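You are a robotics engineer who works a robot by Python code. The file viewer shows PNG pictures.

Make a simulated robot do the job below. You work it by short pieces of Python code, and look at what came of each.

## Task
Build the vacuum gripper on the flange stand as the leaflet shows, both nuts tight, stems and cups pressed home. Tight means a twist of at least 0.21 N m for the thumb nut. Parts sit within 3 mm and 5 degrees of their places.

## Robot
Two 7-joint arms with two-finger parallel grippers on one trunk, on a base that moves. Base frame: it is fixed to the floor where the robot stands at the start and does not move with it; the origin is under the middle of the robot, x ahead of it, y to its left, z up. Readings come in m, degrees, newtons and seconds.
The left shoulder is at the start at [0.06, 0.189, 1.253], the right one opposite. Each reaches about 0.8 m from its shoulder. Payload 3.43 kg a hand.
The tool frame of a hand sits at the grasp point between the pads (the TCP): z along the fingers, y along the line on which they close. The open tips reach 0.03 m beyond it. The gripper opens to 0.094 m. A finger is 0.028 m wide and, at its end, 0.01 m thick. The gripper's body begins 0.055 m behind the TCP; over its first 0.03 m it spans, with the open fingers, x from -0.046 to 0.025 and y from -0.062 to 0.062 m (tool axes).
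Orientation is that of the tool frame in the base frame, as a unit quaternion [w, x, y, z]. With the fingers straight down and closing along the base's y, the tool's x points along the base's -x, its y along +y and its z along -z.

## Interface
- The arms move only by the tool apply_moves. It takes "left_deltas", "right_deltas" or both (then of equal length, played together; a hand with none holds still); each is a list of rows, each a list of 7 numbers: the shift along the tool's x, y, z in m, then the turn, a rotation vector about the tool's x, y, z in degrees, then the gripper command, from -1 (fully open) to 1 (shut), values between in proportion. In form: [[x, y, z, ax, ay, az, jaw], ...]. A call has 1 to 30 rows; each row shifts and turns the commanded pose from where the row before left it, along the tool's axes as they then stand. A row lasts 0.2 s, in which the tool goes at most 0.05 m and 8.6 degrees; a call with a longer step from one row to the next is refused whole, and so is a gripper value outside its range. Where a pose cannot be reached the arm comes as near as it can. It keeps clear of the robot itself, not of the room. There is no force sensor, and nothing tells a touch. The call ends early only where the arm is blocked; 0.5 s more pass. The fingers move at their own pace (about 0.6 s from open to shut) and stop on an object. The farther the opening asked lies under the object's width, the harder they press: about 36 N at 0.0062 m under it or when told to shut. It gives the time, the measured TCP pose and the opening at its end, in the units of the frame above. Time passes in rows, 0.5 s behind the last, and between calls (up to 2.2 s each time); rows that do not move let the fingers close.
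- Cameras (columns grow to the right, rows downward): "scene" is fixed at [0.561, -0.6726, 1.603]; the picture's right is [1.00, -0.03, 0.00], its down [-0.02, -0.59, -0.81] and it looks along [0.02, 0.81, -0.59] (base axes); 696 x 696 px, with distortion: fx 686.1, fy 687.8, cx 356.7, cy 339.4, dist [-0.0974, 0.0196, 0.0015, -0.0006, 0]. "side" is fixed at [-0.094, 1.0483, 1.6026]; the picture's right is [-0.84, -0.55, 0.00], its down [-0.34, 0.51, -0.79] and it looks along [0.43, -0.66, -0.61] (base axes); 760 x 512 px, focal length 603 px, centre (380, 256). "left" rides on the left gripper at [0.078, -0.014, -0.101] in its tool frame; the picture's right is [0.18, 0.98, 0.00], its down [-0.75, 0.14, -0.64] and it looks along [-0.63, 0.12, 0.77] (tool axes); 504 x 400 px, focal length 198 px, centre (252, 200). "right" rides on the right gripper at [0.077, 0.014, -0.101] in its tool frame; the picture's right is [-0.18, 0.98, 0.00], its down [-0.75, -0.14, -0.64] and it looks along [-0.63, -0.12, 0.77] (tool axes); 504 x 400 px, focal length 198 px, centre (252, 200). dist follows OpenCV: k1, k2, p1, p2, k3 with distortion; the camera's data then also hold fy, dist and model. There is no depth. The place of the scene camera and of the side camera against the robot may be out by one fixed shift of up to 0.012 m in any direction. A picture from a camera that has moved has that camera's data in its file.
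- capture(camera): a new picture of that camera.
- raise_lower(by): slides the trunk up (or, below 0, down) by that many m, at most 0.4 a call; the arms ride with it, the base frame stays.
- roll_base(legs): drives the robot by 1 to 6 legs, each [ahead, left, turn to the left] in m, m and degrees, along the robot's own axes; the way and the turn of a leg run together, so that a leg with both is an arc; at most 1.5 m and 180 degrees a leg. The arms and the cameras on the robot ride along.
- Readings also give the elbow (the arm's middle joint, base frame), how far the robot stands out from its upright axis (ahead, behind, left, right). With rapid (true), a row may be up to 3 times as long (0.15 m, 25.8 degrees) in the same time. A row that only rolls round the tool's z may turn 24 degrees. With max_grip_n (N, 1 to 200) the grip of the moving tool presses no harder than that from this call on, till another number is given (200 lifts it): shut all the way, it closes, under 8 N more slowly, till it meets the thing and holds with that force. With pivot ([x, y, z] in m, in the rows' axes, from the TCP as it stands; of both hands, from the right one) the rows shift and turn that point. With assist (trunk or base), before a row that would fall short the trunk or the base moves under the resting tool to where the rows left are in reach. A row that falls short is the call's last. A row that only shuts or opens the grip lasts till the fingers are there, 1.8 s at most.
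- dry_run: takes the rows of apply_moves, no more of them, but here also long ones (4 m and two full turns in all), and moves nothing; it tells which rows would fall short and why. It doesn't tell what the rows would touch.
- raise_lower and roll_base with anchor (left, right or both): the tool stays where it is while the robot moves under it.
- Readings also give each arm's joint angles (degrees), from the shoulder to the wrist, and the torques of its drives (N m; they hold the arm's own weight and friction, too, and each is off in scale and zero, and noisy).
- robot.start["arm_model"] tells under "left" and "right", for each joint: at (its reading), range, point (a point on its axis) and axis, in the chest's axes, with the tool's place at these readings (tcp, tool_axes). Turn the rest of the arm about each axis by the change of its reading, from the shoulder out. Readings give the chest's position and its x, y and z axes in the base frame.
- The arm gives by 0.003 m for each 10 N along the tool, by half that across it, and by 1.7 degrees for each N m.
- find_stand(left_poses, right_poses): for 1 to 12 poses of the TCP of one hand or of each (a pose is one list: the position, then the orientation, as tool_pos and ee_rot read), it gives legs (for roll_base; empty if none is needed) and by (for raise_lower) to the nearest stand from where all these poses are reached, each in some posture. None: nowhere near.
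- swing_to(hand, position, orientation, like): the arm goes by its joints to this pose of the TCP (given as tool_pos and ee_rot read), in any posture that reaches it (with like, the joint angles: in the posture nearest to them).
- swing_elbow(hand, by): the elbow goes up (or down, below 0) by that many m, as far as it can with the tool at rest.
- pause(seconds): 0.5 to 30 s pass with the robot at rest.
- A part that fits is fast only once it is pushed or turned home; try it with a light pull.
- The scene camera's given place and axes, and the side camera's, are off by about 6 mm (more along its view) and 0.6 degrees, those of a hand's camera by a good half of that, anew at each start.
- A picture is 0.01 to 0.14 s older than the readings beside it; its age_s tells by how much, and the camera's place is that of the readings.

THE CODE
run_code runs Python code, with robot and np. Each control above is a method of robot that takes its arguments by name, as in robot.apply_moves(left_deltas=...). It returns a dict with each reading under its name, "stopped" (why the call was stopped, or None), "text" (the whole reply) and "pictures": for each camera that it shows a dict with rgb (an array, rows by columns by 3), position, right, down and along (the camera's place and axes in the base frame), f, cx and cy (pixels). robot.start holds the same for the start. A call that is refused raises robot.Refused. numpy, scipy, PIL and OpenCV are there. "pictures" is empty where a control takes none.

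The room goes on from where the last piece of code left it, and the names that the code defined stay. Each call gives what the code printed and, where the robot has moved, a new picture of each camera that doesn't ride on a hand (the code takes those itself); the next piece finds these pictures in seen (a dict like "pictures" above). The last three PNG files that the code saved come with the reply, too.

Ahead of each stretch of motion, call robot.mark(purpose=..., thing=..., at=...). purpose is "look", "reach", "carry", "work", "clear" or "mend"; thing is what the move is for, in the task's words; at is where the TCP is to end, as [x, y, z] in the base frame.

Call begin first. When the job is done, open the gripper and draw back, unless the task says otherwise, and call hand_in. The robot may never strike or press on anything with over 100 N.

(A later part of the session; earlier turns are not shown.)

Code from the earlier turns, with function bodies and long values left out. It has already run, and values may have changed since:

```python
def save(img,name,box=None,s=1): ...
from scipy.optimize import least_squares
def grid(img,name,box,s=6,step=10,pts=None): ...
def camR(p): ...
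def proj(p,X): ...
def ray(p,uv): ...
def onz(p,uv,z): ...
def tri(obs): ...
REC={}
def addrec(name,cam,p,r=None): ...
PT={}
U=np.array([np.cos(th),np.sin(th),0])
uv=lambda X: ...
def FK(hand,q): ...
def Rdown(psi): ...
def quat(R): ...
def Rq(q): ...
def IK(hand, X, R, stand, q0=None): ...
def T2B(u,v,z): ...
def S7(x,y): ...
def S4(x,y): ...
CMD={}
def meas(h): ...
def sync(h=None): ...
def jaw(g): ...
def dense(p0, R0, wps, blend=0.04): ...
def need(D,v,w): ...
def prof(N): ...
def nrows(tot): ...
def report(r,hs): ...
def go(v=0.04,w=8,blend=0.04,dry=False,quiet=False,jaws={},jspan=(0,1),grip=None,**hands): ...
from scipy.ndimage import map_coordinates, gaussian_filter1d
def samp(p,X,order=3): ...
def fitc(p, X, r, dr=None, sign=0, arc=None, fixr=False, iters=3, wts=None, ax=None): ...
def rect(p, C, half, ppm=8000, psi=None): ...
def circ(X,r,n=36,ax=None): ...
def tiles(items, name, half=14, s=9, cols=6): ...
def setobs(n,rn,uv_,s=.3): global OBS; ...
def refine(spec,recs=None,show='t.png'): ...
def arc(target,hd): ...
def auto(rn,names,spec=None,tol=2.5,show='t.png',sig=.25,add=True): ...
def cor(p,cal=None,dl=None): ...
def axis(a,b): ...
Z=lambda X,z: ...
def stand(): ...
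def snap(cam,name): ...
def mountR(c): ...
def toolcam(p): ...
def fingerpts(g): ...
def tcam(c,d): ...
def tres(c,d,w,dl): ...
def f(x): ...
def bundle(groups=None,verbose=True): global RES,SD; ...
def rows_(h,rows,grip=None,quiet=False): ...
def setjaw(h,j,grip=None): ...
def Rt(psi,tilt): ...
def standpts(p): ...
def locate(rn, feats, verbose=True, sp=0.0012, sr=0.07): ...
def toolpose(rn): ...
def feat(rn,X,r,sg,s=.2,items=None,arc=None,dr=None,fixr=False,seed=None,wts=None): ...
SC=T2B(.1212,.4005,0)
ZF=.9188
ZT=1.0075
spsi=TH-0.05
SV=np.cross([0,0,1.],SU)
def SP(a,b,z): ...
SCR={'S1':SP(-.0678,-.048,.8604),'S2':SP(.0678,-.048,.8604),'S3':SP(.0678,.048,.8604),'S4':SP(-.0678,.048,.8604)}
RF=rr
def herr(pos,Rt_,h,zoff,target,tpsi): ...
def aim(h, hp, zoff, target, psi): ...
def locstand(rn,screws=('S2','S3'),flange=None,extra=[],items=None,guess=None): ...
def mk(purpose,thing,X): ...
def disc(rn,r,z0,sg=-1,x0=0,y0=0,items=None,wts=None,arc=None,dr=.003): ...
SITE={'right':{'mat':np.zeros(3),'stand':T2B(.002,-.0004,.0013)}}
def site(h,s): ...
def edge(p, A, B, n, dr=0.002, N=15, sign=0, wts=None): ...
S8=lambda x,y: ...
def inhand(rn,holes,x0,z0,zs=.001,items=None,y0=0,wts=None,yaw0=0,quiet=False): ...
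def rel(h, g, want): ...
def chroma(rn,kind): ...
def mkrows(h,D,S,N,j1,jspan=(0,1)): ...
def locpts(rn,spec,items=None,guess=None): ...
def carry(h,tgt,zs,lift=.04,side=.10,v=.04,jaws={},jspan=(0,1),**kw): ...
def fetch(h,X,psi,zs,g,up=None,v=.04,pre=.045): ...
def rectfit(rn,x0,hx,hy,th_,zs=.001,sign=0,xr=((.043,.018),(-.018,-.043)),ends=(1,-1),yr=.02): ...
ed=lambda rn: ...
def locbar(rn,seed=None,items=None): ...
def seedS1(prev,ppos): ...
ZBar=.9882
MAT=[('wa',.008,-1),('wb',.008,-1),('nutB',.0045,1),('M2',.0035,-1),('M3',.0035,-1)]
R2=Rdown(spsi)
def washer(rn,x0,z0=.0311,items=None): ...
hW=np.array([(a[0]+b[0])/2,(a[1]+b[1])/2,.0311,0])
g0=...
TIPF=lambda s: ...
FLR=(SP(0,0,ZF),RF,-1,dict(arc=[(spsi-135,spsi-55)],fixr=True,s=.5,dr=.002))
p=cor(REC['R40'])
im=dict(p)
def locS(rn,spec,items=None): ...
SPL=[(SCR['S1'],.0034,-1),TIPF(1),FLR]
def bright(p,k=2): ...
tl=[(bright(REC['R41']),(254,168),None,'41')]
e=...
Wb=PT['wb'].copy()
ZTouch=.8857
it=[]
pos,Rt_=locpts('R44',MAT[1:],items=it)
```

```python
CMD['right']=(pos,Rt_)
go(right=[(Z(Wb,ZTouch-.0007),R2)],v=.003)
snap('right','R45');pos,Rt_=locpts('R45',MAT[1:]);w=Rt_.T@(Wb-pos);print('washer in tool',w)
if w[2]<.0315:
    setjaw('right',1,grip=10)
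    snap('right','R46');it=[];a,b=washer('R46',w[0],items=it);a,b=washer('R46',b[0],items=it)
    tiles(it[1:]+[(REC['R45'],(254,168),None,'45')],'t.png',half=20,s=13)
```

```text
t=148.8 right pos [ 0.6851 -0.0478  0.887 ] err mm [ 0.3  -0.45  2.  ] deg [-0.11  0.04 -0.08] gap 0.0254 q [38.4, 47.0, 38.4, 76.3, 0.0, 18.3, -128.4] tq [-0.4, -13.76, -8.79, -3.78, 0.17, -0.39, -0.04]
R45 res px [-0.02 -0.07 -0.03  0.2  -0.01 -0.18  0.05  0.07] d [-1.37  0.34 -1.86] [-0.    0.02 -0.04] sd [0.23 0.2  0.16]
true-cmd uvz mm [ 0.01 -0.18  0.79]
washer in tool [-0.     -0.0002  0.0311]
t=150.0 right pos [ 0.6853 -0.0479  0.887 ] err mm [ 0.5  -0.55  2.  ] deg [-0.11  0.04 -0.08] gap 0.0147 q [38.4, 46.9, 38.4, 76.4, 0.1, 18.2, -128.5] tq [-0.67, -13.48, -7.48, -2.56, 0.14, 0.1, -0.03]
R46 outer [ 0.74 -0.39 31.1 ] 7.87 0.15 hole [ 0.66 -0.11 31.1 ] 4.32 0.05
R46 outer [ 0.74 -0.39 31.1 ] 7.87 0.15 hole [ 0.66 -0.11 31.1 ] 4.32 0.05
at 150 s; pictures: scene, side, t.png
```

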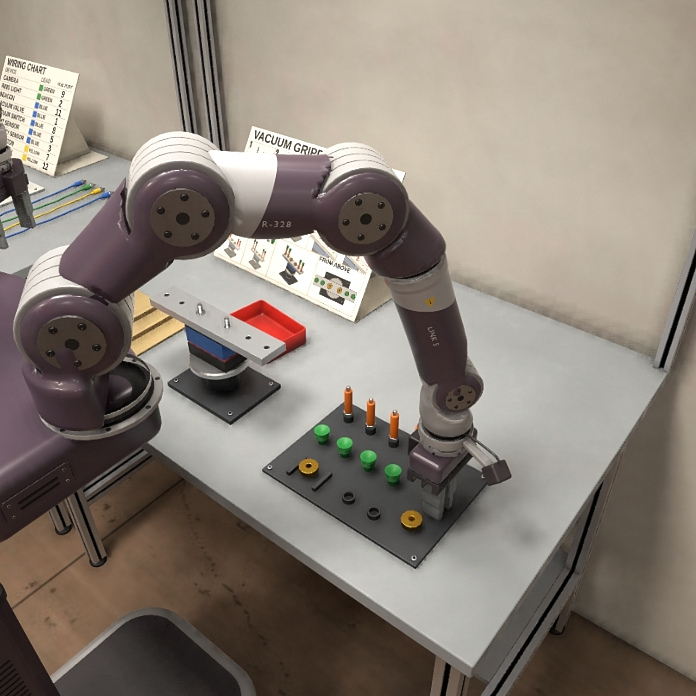

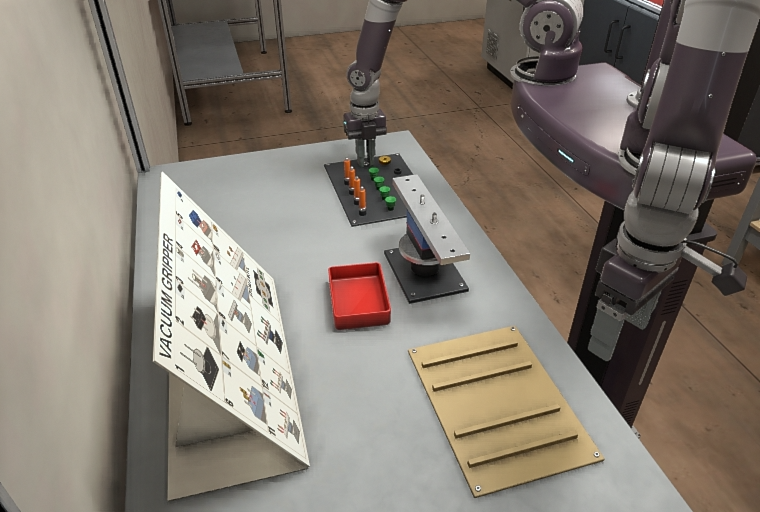

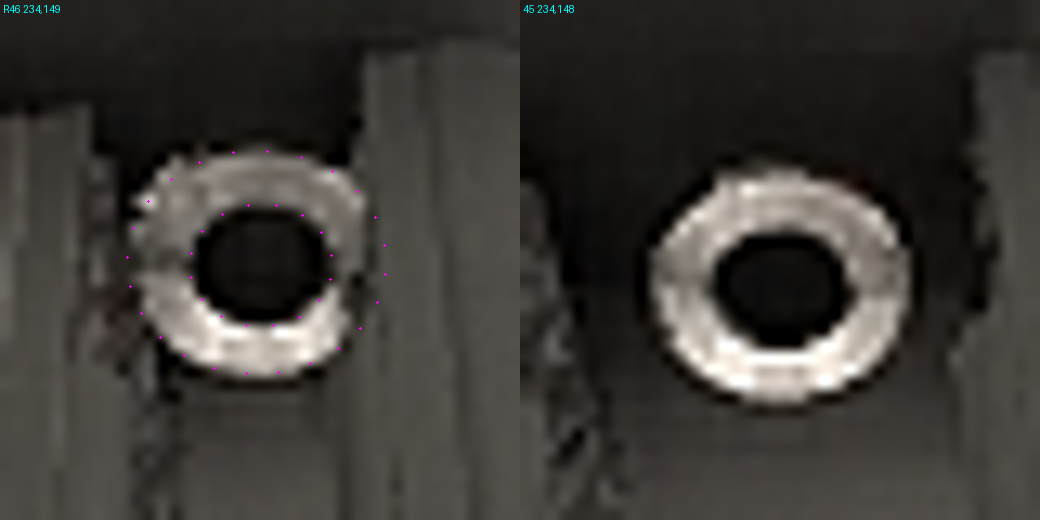

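```python
hW=np.array([.0007,-.00015,.0311,0])
SITE['right']['stand']=T2B(.0022,.0011,.0003)
tgt=aim('right',hW,.001,SP(.032,0,ZT+.0055),spsi)
mk('carry','second washer',Z(tgt[0],ZBar+.034))
site('right','stand');carry('right',tgt,1.065,v=.035)
snap('right','R47');p=cor(REC['R47'])
grid(p,'a.png',(150,0,350,230),5,pts=np.concatenate([standpts(p)[:96]]+[proj(p,circ(SP(a_,0,ZBar),.0046,12)) for a_ in(.08,.12,-.08)]),step=20)
```

```text
t=154.7 right pos [0.3696 0.2124 1.0445] err mm [-2.68  0.46 -0.6 ] deg [-0.07  0.15 -0.08] gap 0.0147 q [-27.4, 16.1, 36.4, 99.4, 0.1, 28.1, -62.5] tq [-0.7, -11.49, -8.9, -3.89, 0.18, -0.05, -0.06]
at 155 s; pictures: scene, side, a.png
```

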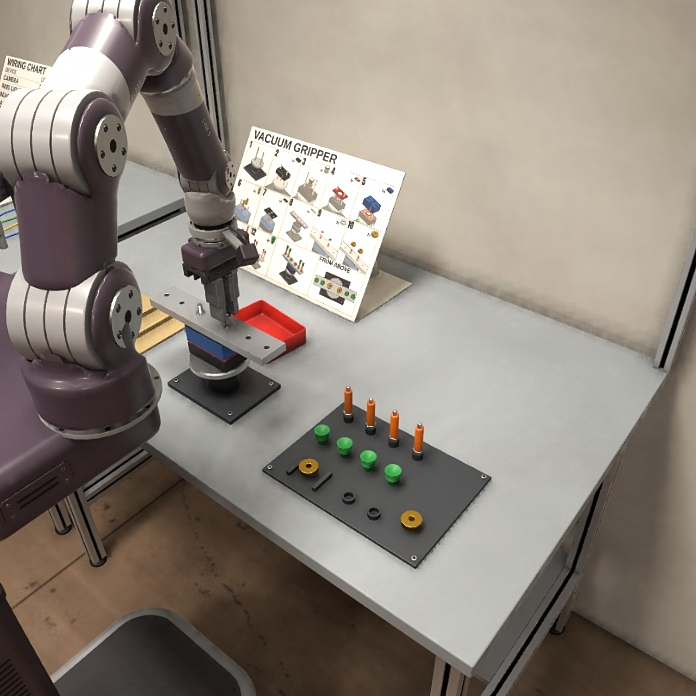

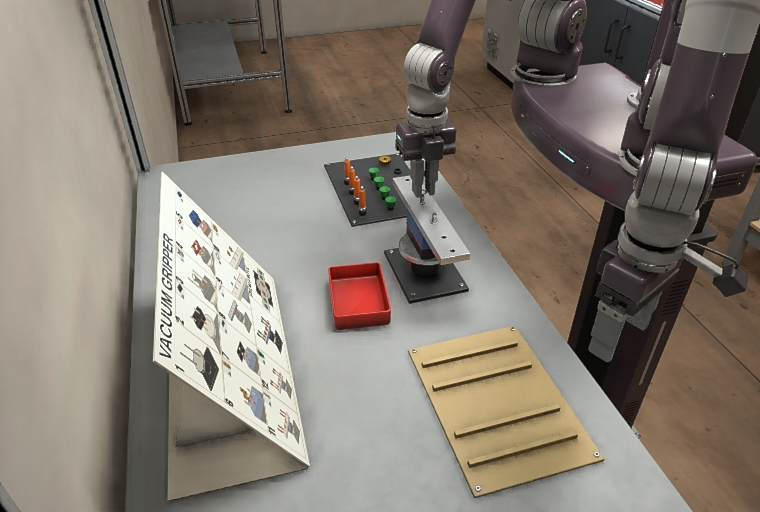

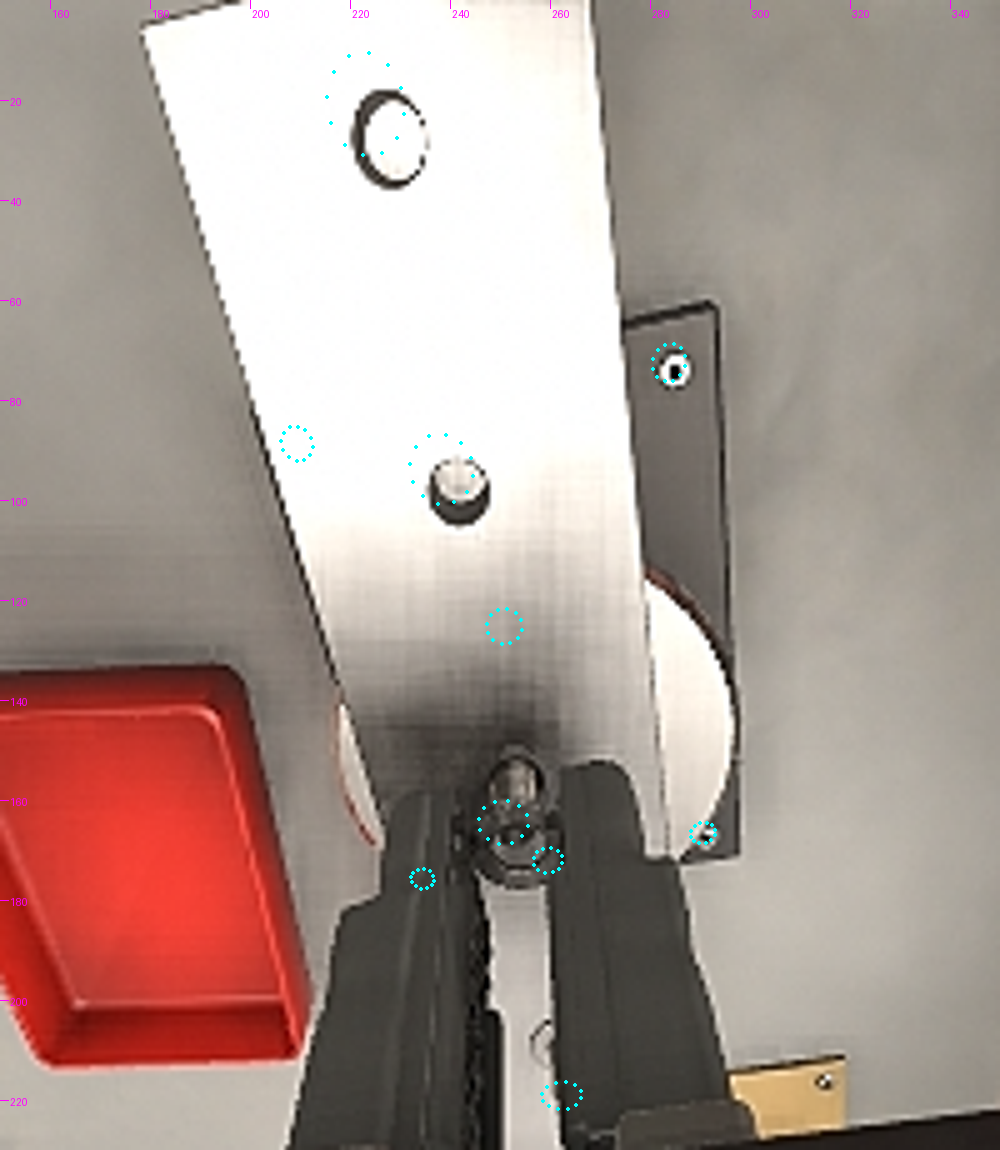

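```python
def baredges(rn,segs,z=ZBar):
    p=cor(REC[rn]);out=[]
    for s,a,b in segs:
        o,sd_=edge(p,SP(a,s*.026,z),SP(b,s*.026,z),s*SV,sign=-1);out.append((s,(a+b)/2,round(s*o*1000,2),round(sd_*1000,2)))
    print(rn,out)
for rn in['R40','R41','R42']: baredges(rn,[(-1,.06,.04),(1,.062,.052)])
p=cor(REC['R40']);print('hole at right stud',uv(fitc(p,SP(.032,0,ZBar),.0047,dr=.001,sign=1,arc=[(spsi-100,spsi+40)],fixr=True)[0]-SC))
SOCK={k:SP(a_-.0002,-.0001-.0047*a_,ZBar) for k,a_ in dict(A=-.12,B=-.08,C=.08,D=.12).items()}
g0=locate('R47',[feat('R47',SCR['S2'],.0034,-1,seed=(284.9,73.9)),feat('R47',SOCK['C'],.0046,1,seed=(241.9,98),dr=.001),feat('R47',SOCK['D'],.0046,1,seed=(228,27.7),dr=.001)],sp=.002)
SK=lambda k,s=.3:(SOCK[k],.0046,1,dict(dr=.0009,s=s))
SPR=[(SCR['S2'],.0034,-1),(SCR['S1'],.0034,-1,dict(s=.5)),FLR,SK('C'),SK('D')]
it=[];pos,Rt_=locpts('R47',SPR,items=it,guess=g0)
baredges('R47',[(-1,.125,.1),(1,.125,.1),(-1,.09,.065),(1,.09,.065)])
e,dy=herr(pos,Rt_,hW,.001,SP(.032,0,ZT),spsi);p=cor(REC['R47'])
it.append((bright(p),(254,165),np.r_[proj(p,circ(SP(.032,0,ZT),.003,16)),proj(p,circ(SP(.032,0,ZBar),.0046,16))],'model'))
tiles(it[:2]+it[3:],'t.png',half=16,s=12,cols=3)
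```

```text
R40 [(-1, 0.05, -0.0, 0.49), (1, 0.056999999999999995, -0.1, 0.12)]
R41 [(-1, 0.05, 0.15, 0.61), (1, 0.056999999999999995, -0.4, 0.12)]
R42 [(-1, 0.05, 0.1, 0.28), (1, 0.056999999999999995, -0.35, 0.11)]
hole at right stud [ 0.0315 -0.0001  0.9882]
R47 res px [-0.09  0.68 -0.01 -0.08  0.04 -0.12] d [-1.79 -1.91 -2.86] [-0.1  -0.05  0.02] sd [0.23 0.43 0.51]
R47 res px [-0.11  0.53 -0.17 -0.09  0.07  0.66  0.   -0.32  0.1  -0.24] d [-1.76 -1.61 -3.17] [-0.11 -0.06  0.02] sd [0.26 0.55 0.61]
true-cmd uvz mm [ 1.39 -1.06  0.12]
R47 [(-1, 0.1125, -0.25, 0.12), (1, 0.1125, -0.5, 0.13), (-1, 0.0775, -0.2, 0.13), (1, 0.0775, -0.35, 0.12)]
part off: u,v,z mm [ 1.34 -1.06  5.62] yaw -0.06 tilt (u,v) deg [-0.09  0.01]
at 155 s; pictures: t.png
```

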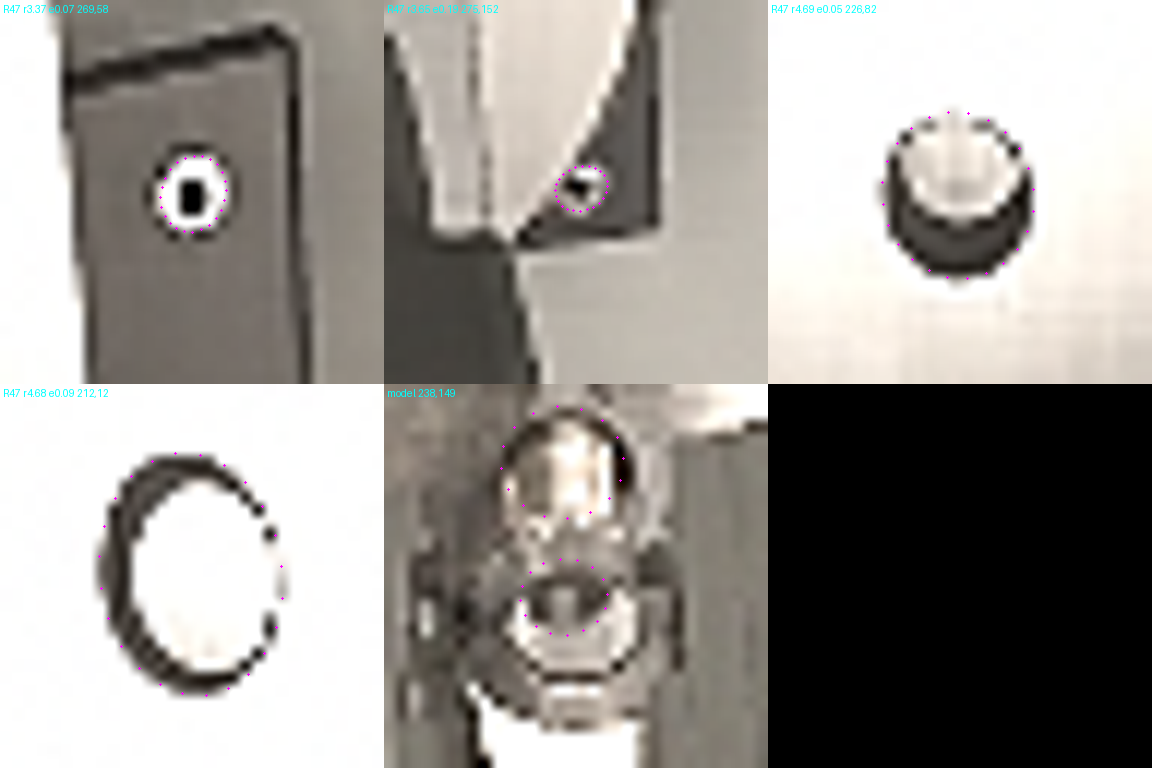

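```python
ZBar=.9887
SOCK={k:SP(a_-.0005,-.0001-.0035*a_,ZBar) for k,a_ in dict(A=-.12,B=-.08,C=.08,D=.12).items()}
SPR=[(SCR['S2'],.0034,-1),(SCR['S1'],.0034,-1,dict(s=.5)),FLR,SK('C'),SK('D')]
pos,Rt_=locpts('R47',SPR,guess=(pos,Rt_));e,dy=herr(pos,Rt_,hW,.001,SP(.032,0,ZT),spsi)
CMD['right']=(pos,CMD['right'][1])
go(right=[aim('right',hW,.001,SP(.032,0,ZT+.002),spsi)],v=.003)
snap('right','R48')
pos,Rt_=locpts('R48',SPR);e,dy=herr(pos,Rt_,hW,.001,SP(.032,0,ZT),spsi)
p=cor(REC['R48'])
tl=[(bright(p),(254,168),proj(p,circ(SP(.032,0,ZT),.003,16)),'48')]
if np.linalg.norm(e[:2])<.001:
    CMD['right']=(np.r_[(pos*.8+CMD['right'][0]*.2)[:2],CMD['right'][0][2]],CMD['right'][1])
    go(right=[aim('right',hW,.001,SP(.032,0,ZT-.004),spsi)],v=.002)
    snap('right','R49');pos,Rt_=locpts('R49',SPR);e,dy=herr(pos,Rt_,hW,.001,SP(.032,0,ZT),spsi)
    tl.append((bright(REC['R49']),(254,168),None,'49'))
tiles(tl,'t.png',half=20,s=13)
```

```text
R47 res px [-0.07  0.33 -0.16 -0.21  0.09  0.46  0.02 -0.18  0.04 -0.21] d [-1.86 -1.18 -3.03] [-0.07 -0.04  0.01] sd [0.26 0.49 0.58]
true-cmd uvz mm [ 1.07 -0.94  0.23]
part off: u,v,z mm [ 1.04 -0.94  5.73] yaw -0.04 tilt (u,v) deg [-0.05 -0.01]
t=155.4 right pos [0.3688 0.2135 1.0409] err mm [-3.48  1.56 -0.7 ] deg [-0.15 -0.07  0.03] gap 0.0147 q [-27.6, 16.8, 36.5, 98.9, 0.0, 27.8, -62.3] tq [-0.95, -11.31, -8.92, -3.82, 0.17, -0.09, -0.04]
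R48 res px [-0.12  0.41  0.09 -0.11 -0.05  0.48  0.08 -0.25  0.04 -0.2 ] d [-1.31 -0.73 -2.31] [-0.1  -0.04  0.01] sd [0.25 0.5  0.56]
true-cmd uvz mm [-0.33  0.05  0.35]
part off: u,v,z mm [-0.31  0.01  2.35] yaw -0.0 tilt (u,v) deg [ 0.03 -0.08]
t=156.6 right pos [0.3697 0.2136 1.0341] err mm [-2.58  1.66 -1.5 ] deg [-0.15 -0.07  0.03] gap 0.0147 q [-27.6, 17.7, 36.9, 98.5, 0.0, 26.9, -62.3] tq [-1.29, -11.22, -9.03, -4.31, 0.14, -0.07, -0.01]
R49 res px [-0.02  0.23 -0.08 -0.12  0.04  0.53  0.03 -0.2  -0.01 -0.13] d [-1.01 -0.98 -4.64] [-0.06 -0.02  0.01] sd [0.24 0.46 0.52]
true-cmd uvz mm [-0.31 -0.07 -0.07]
part off: u,v,z mm [-0.31 -0.08 -4.07] yaw 0.01 tilt (u,v) deg [-0.   -0.03]
at 157 s; pictures: scene, side, t.png
```

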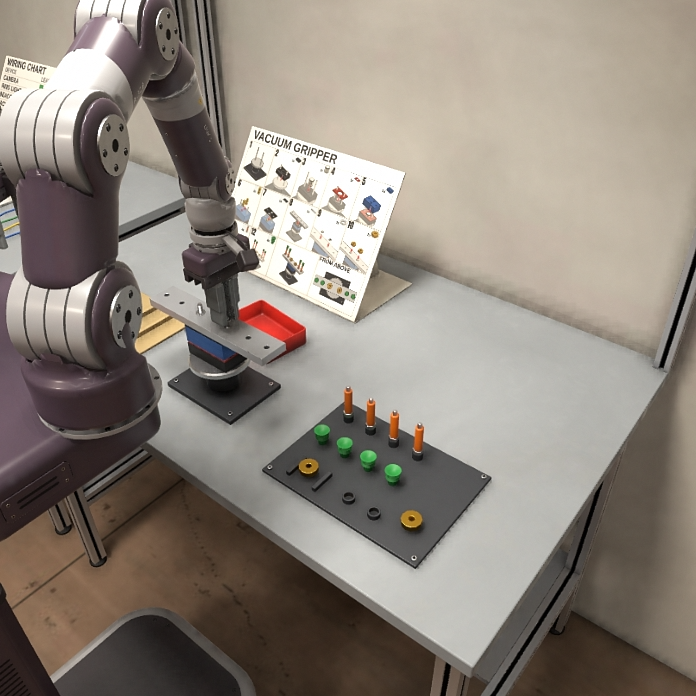

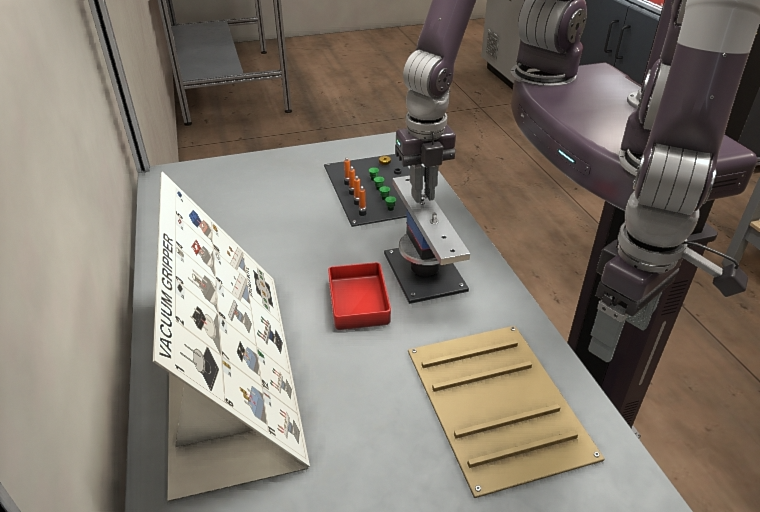

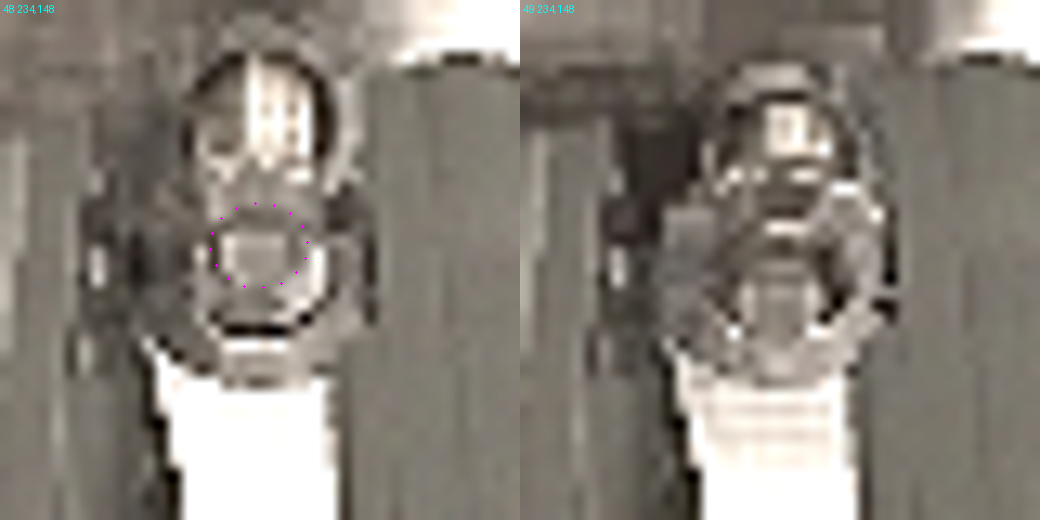

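```python
go(right=[aim('right',hW,.001,SP(.032,0,ZBar+.0018),spsi)],v=.004)
mk('clear','second washer',Z(CMD['right'][0],1.06))
setjaw('right',jaw(.042))
snap('right','R50');pos,Rt_=locpts('R50',SPR)
def poly(p,C,r=.0152,n=12,dr=.002,arc=None,wts=(1,0,-1),sign=-1):
    a=np.radians(np.arange(0,360,2.) if arc is None else np.concatenate([np.arange(q[0],q[1],2.) for q in arc]));E=np.stack([np.cos(a),np.sin(a),0*a],1);rs=np.linspace(r-dr,r+dr,81)
    I=samp(p,C+rs[None,:,None]*E[:,None,:])@np.array(wts,float);G=sign*gaussian_filter1d(I,3,axis=1,order=1,mode='nearest');pts=E[:,:2]*rs[G.argmax(1)][:,None]
    def f(x):
        q=pts-x[:2];an=np.arctan2(q[:,1],q[:,0])-x[3];an=(an+np.pi/n)%(2*np.pi/n)-np.pi/n;return (np.linalg.norm(q,axis=1)*np.cos(an)-x[2])*1000
    s=min((least_squares(f,[0,0,r,ph],loss='cauchy',f_scale=.15,x_scale=[.001,.001,.001,.1]) for ph in np.arange(0,2*np.pi/n,2*np.pi/n/5)),key=lambda s:s.cost)
    ph=(np.degrees(s.x[3])+180/n)%(360/n)-180/n
    return C+[s.x[0],s.x[1],0],s.x[2],ph,float(np.median(np.abs(s.fun)))
for rn,n in[('R36','nutB'),('R37','nutB'),('R44','nutB'),('R6','nutA'),('L1','nutA'),('R24','nutA')]:
    X,r_,ph,e=poly(cor(REC[rn]),PT[n],wts=(1,1,0));print(rn,n,uv(X),round(r_*1000,2),'flat normal vs V',round((ph-spsi-90+15)%30-15,1),round(e,2))
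tiles([(bright(REC['R50'],1.5),(254,168),None,'50'),(REC['R44'],proj(cor(REC['R44']),PT['nutB']),None,'44'),(REC['L7'],(14,108),None,'L7')],'t.png',half=28,s=9)
```

```text
t=158.0 right pos [0.3695 0.2138 1.0221] err mm [-2.78  1.86 -0.5 ] deg [-0.15 -0.07  0.03] gap 0.0147 q [-27.6, 19.3, 37.8, 97.8, 0.0, 25.2, -62.3] tq [-1.08, -11.53, -8.94, -4.0, 0.19, -0.14, -0.01]
t=158.8 right pos [0.3692 0.2134 1.0223] err mm [-3.08  1.46 -0.3 ] deg [-0.15 -0.07  0.03] gap 0.0422 q [-27.7, 19.2, 37.8, 97.9, -0.1, 25.3, -62.2] tq [-0.83, -11.57, -8.96, -3.77, 0.15, 0.01, -0.05]
R50 res px [-0.07  0.27 -1.37  1.12  0.16  0.55  0.02 -0.41  0.12 -0.14] d [-1.   -1.09 -3.63] [-0.15 -0.08  0.03] sd [0.24 0.5  0.52]
true-cmd uvz mm [-0.39 -0.55  1.  ]
R36 nutB [0.5458 0.3527 0.8672] 14.01 flat normal vs V -14.1 0.09
R37 nutB [0.5458 0.3528 0.8672] 13.89 flat normal vs V -14.4 0.06
R44 nutB [0.5459 0.3528 0.8672] 14.04 flat normal vs V 14.4 0.09
R6 nutA [0.3704 0.3396 0.8672] 14.21 flat normal vs V -14.4 0.18
L1 nutA [0.3709 0.3397 0.8672] 14.14 flat normal vs V -14.6 0.09
R24 nutA [0.3715 0.3396 0.8672] 14.09 flat normal vs V 14.7 0.11
at 159 s; pictures: scene, side, t.png
```

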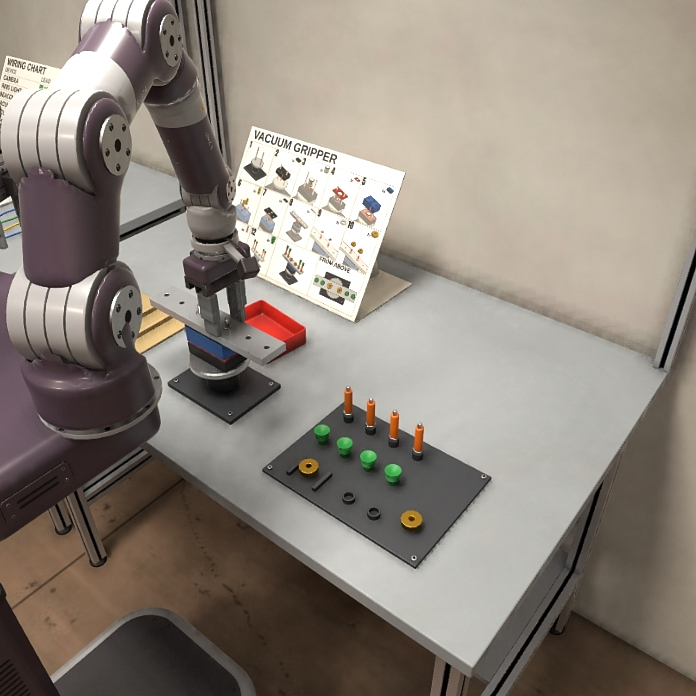

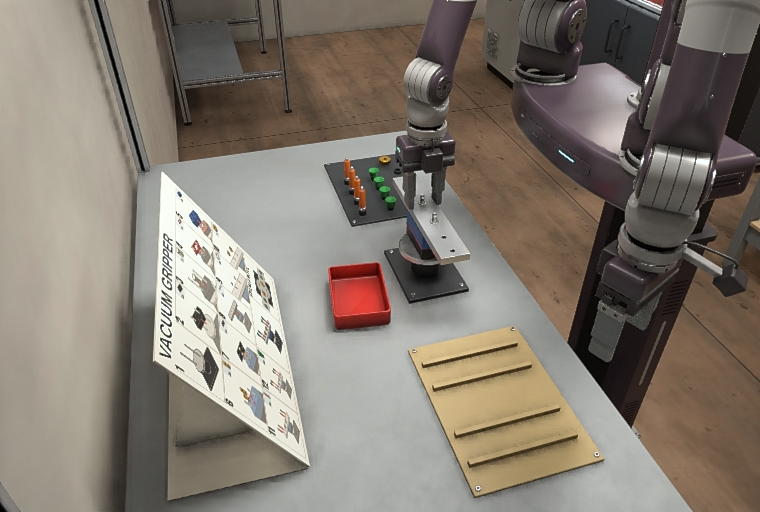

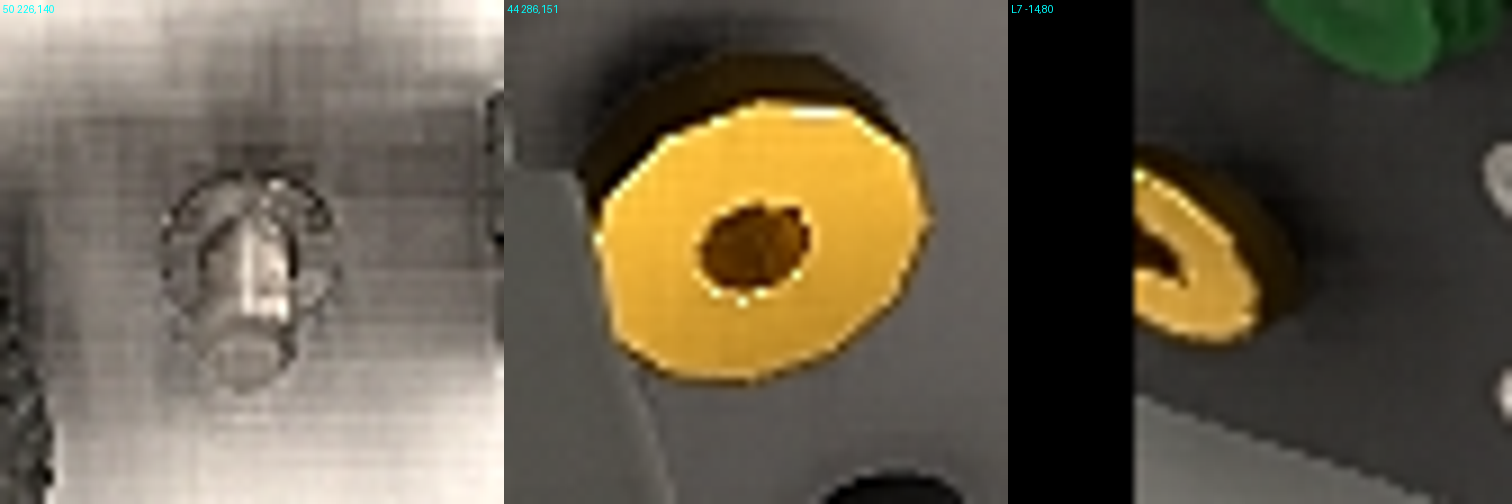

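```python
p=cor(REC['L1']);q=cor(REC['left0']);sc=cor(REC['scene0'])
for a,b in [((250+196/5,370+504/5),(40+432/5,545/5)),((250+322/5,370+585/5),(40+352/5,658/5)),((250+399/5,370+513/5),(40+470/5,745/5))]:
    X,e=tri([(sc,a),(q,b)]);print(uv(X),e)
for px in[(731,131),(811,121),(812,135),(732,147),(730,237),(801,228),(801,241),(730,251)]: print(uv(onz(p,np.array(px)/2.5,.858)))
grid(REC['L1'],'a.png',(280,35,340,110),12)
```

```text
[0.3498 0.3173 0.8609] [-1.1169  0.421   0.1615  1.0013]
[0.3995 0.3176 0.8602] [-0.7103  0.3245  0.1409  0.7411]
[0.3986 0.3546 0.859 ] [ 0.0097 -0.0054 -0.0025 -0.0111]
[0.347  0.3156 0.858 ]
[0.3476 0.356  0.858 ]
[0.3535 0.3572 0.858 ]
[0.3539 0.3162 0.858 ]
[0.3965 0.3157 0.858 ]
[0.3965 0.356  0.858 ]
[0.4034 0.3568 0.858 ]
[0.404  0.3158 0.858 ]
at 159 s; pictures: a.png
```

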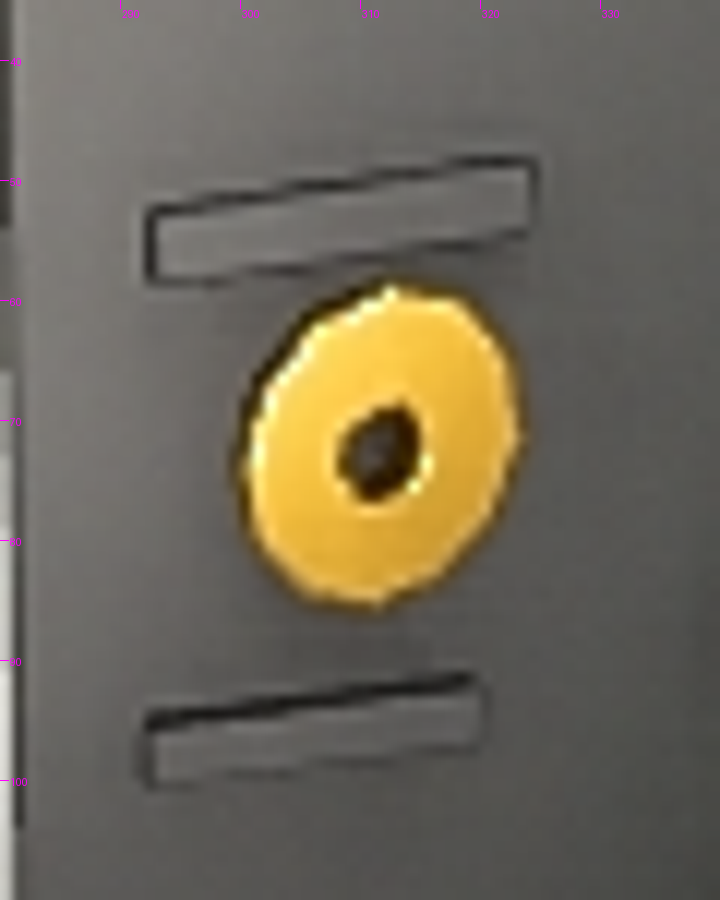

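```python
Na=T2B(.3709,.3396,.8672);TIP=.0322
mk('reach','first thumb nut',Z(Na,.8926))
site('right','mat')
p,R=CMD['right'];R2=Rdown(spsi+15);X=Z(Na,.8926+.004)
go(right=[(Z(p,1.06),R),(Z(X,1.05)-U*.03,R2),(X+[0,0,.07],R2),(X,R2)],blend=.03,jaws={'right':jaw(.039)},jspan=(.35,1))
snap('right','R51')
t=toolcam(REC['R51']);Xn_,r_,ph,e=poly(t,np.array([0,0,.0294]),r=.0143,dr=.003,wts=(1,1,-2));print(Xn_,r_,ph,e)
save(REC['R51'],'a.png',s=2)
```

```text
t=161.8 right pos [0.5011 0.0246 0.8968] err mm [-1.1  -1.58  0.2 ] deg [ 0.09 -0.14 -0.17] gap 0.0392 q [13.1, 24.9, 60.3, 96.2, 0.2, -1.6, -118.1] tq [-0.48, -10.15, -7.35, -1.46, 0.2, 0.01, -0.05]
[-0.0013 -0.0003  0.0294] 0.014354062964693853 0.6218804834930438 0.08485866932049763
at 162 s; pictures: scene, side, a.png
```

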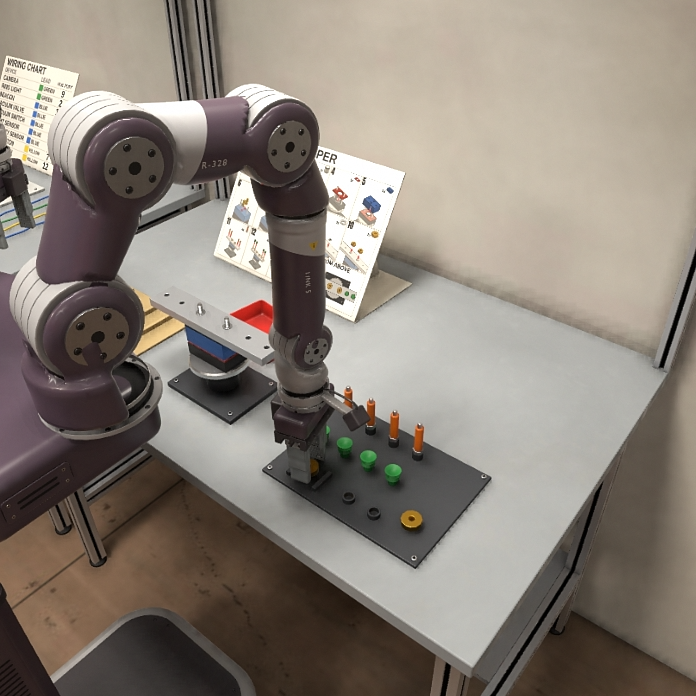

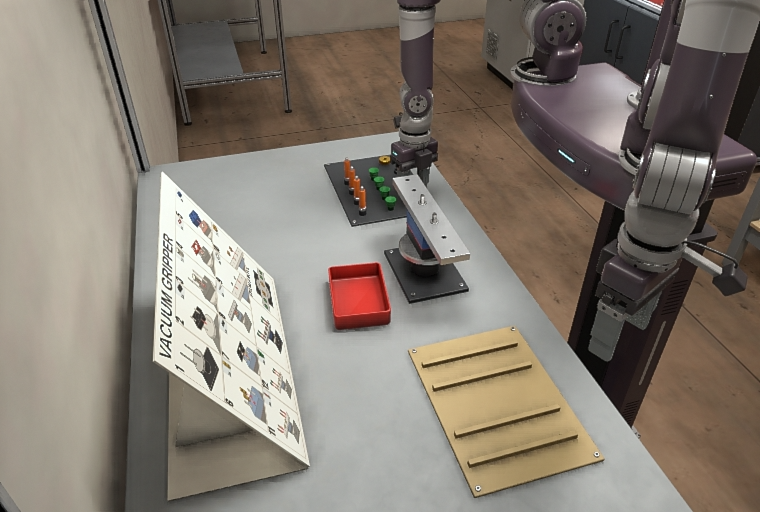

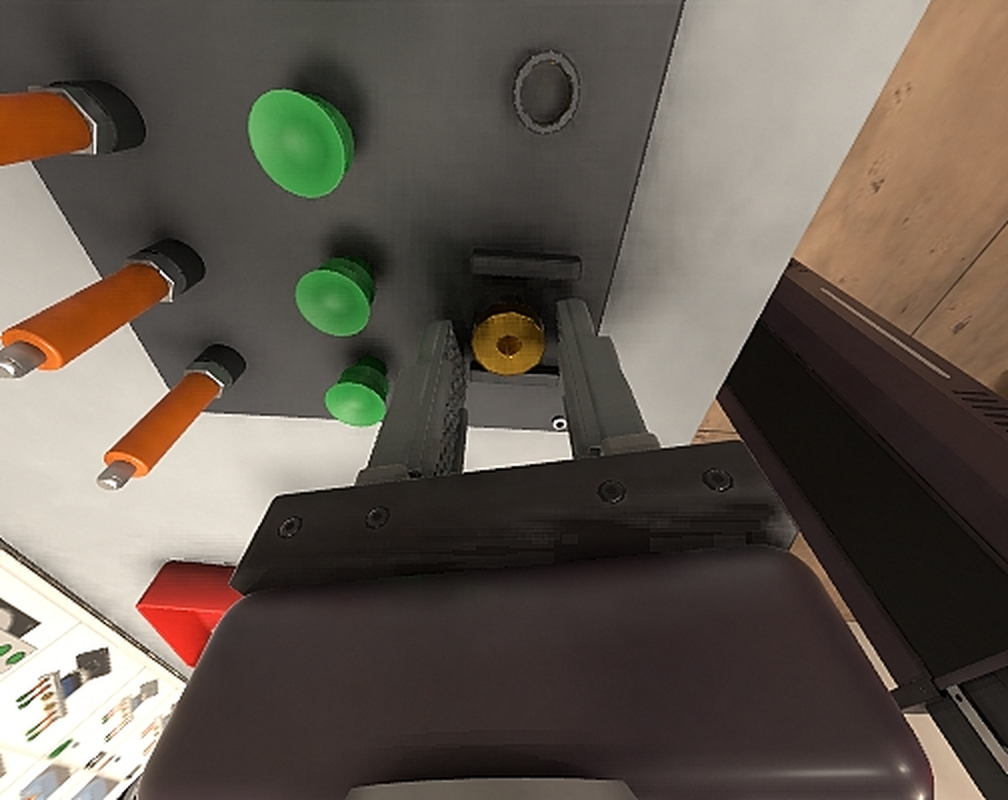

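```python
it=[]
CUP=lambda n:(n,.012,-1,dict(wts=(-1,1,0),dr=.002,s=.4,arc=[(spsi+100,spsi+260)]))
pos,Rt_=locpts('R51',[('M1',.0035,-1),(Na,.0045,1)],items=it)
print('nut in tool',Rt_.T@(Na-pos))
t=toolcam(REC['R51'])
for w_ in[(1,1,0),(1,0,0)]: print(poly(t,np.array([-.001,0,.0294]),r=.0141,dr=.0015,wts=w_))
p=cor(REC['R51'])
pts=np.concatenate([proj(p,circ(PT[n],.012,24)) for n in['c1','c2','c3']]+[proj(p,circ(PT[n],.002,8)) for n in['st1','st2']])
grid(p,'a.png',(0,30,200,260),6,pts=pts,step=20)
tiles(it,'t.png',half=24,s=10)
```

```text
R51 res px [-0.01  0.07 -0.   -0.06] d [-1.87 -0.89 -1.41] [-0.   -0.01  0.  ] sd [0.24 0.26 0.99]
true-cmd uvz mm [ 0.94  0.11 -0.45]
nut in tool [-0.001  -0.0001  0.0289]
(array([-0.0012, -0.0003,  0.0294]), np.float64(0.01413024321306951), np.float64(0.8132646680141207), 0.13248564281696967)
(array([-0.0012, -0.0003,  0.0294]), np.float64(0.01413392520383739), np.float64(0.8027805307141307), 0.13369039555025541)
at 162 s; pictures: a.png, t.png
```

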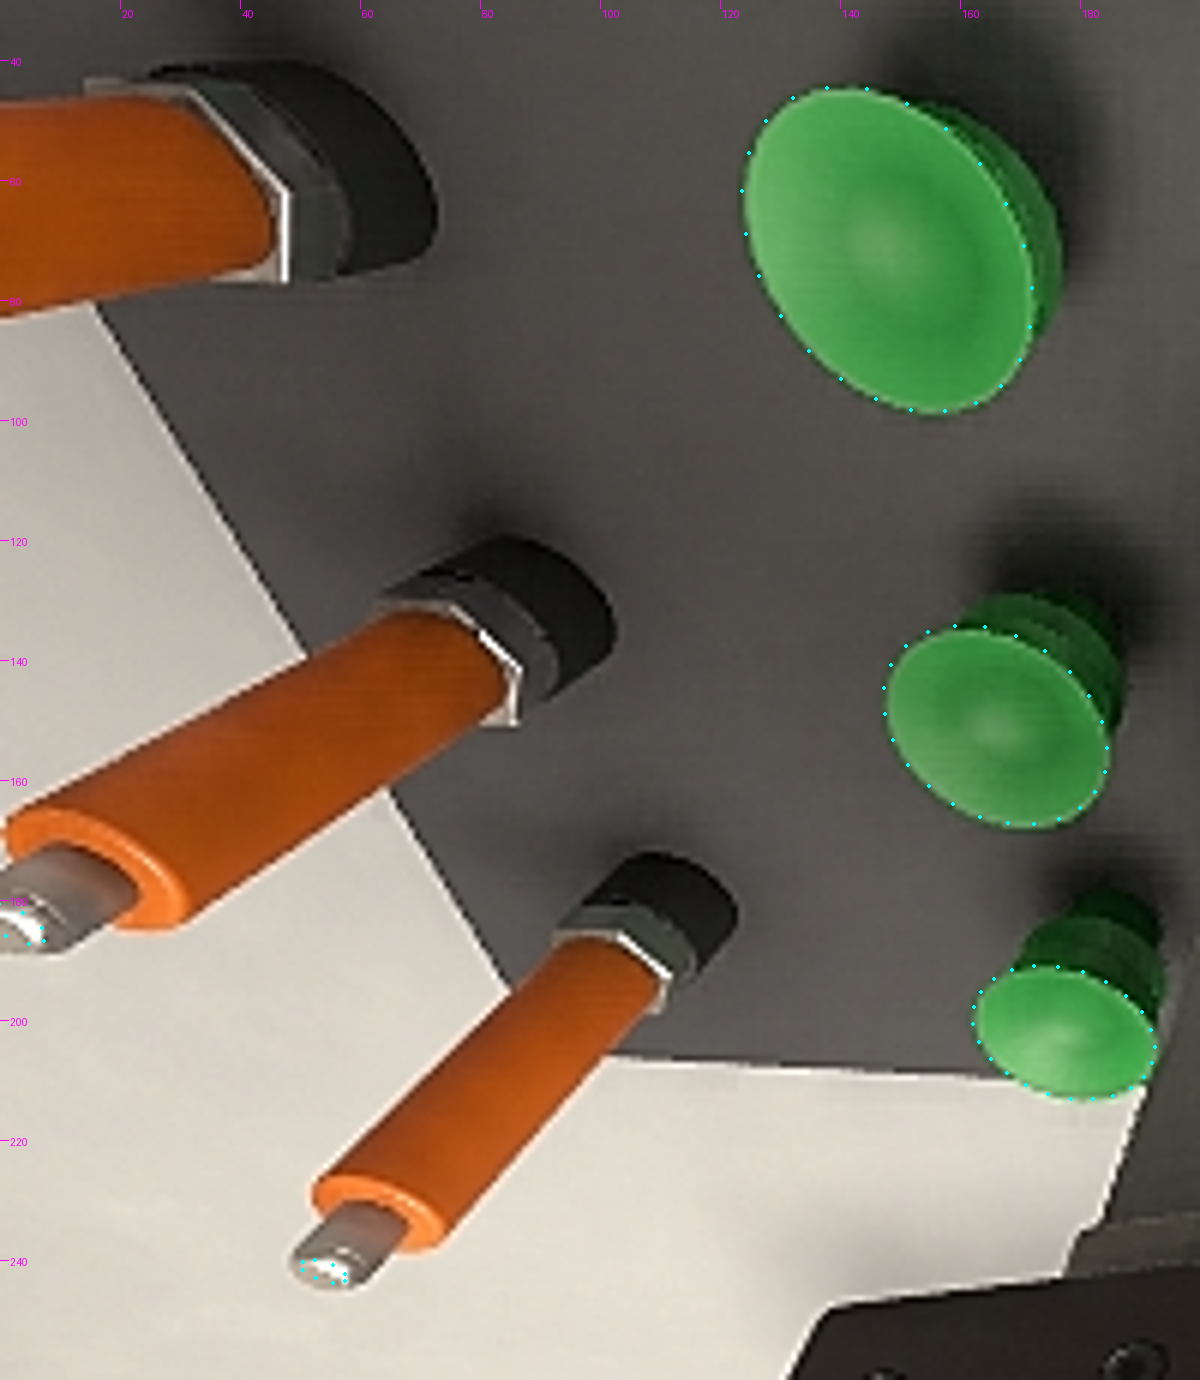

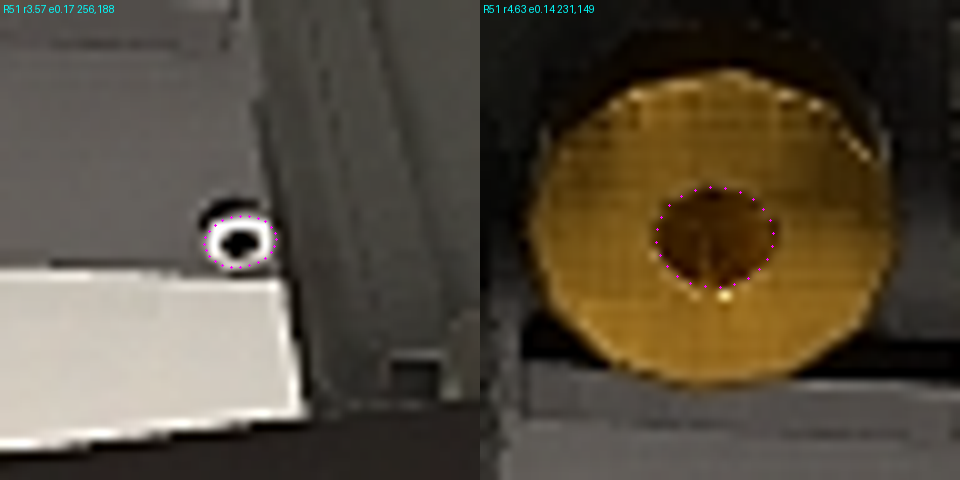

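```python
CMD['right']=(pos,CMD['right'][1])
go(right=[(Z(Na,.8926),R2)],v=.004)
setjaw('right',1,grip=15)
snap('right','R52')
def nutin(rn,z0,x0=0,items=None):
    t=toolcam(REC[rn]);X,rr,e=fitc(t,[x0,0,z0],.0045,dr=.002,sign=1);X,rr,e=fitc(t,X,.0045,dr=.0012,sign=1)
    X2,r_,ph,e2=poly(t,X,r=.0142,dr=.0013,wts=(1,1,0),arc=[(-62,62),(125,235)])
    print(rn,'hole',np.round(X*1000,2),round(rr*1000,2),'poly',np.round(X2*1000,2),round(r_*1000,2),round(ph,1),round(e2,2))
    if items is not None: items.append((t,proj(t,X),proj(t,circ(X,rr,16)),rn))
    return (X+X2)/2
it=[];n_=nutin('R52',.0254,items=it)
pos,Rt_=locpts('R52',[('M1',.0035,-1),CUP('c2'),CUP('c3'),CUP('c1')]);print('nut in tool',Rt_.T@(Na-pos))
hN=np.r_[n_,0];LN=.0137
tgt=aim('right',hN,LN,SP(-.032,0,ZT+.005),spsi)
mk('carry','first thumb nut',Z(tgt[0],1.043))
site('right','stand');carry('right',tgt,1.072,v=.035)
snap('right','R53');n2=nutin('R53',.0254,items=it)
pos,Rt_=locpts('R53',SPL,items=it);e,dy=herr(pos,Rt_,hN,LN,SP(-.032,0,ZT),spsi)
tiles(it[:4],'t.png',half=24,s=8,cols=4);save(REC['R53'],'a.png',(150,0,350,230),4)
```

```text
t=162.5 right pos [0.5011 0.0277 0.8936] err mm [-1.1   1.52  1.  ] deg [-0.02 -0.11 -0.28] gap 0.0392 q [12.9, 25.7, 60.2, 95.7, 1.1, -1.8, -118.7] tq [-0.72, -10.57, -6.72, -1.38, 0.1, -0.03, 0.01]
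t=163.9 right pos [0.5055 0.031  0.894 ] err mm [3.3  4.82 1.4 ] deg [ 0.55 -0.71 -0.28] gap 0.0275 q [12.9, 25.7, 60.2, 95.6, -2.4, -2.5, -115.1] tq [0.32, -7.33, -2.29, 2.53, 0.06, 2.07, -0.16]
R52 hole [-0.93 -0.14 25.4 ] 4.85 poly [-1.14 -0.11 25.4 ] 14.12 9.6 0.18
R52 res px [ 2.19 -0.92 -0.38 -0.11 -0.39  1.33 -0.35  0.26] d [-0.33 -0.31 -0.85] [ 0.06  0.07 -0.18] sd [0.43 0.34 0.79]
true-cmd uvz mm [0.51 5.33 0.15]
nut in tool [-0.0021  0.0054  0.0255]
t=167.0 right pos [0.3209 0.2537 1.0511] err mm [-3.39  2.1  -0.5 ] deg [-0.19 -0.18 -0.08] gap 0.0274 q [-36.0, 22.6, 30.9, 94.0, -0.4, 32.6, -53.7] tq [-0.89, -13.19, -9.36, -4.11, 0.15, -0.06, 0.0]
R53 hole [-1.13  0.01 25.4 ] 4.63 poly [-0.87  0.23 25.4 ] 13.72 7.8 0.17
R53 res px [-0.07  0.08  0.01 -0.1   0.06  0.66] d [-2.07 -1.48 -2.65] [-0.03 -0.02  0.  ] sd [0.24 0.65 0.92]
true-cmd uvz mm [-0.76  0.08 -0.5 ]
part off: u,v,z mm [-0.52  0.04  4.5 ] yaw -0.06 tilt (u,v) deg [ 0.36 -0.07]
at 167 s; pictures: scene, side, t.png, a.png
```

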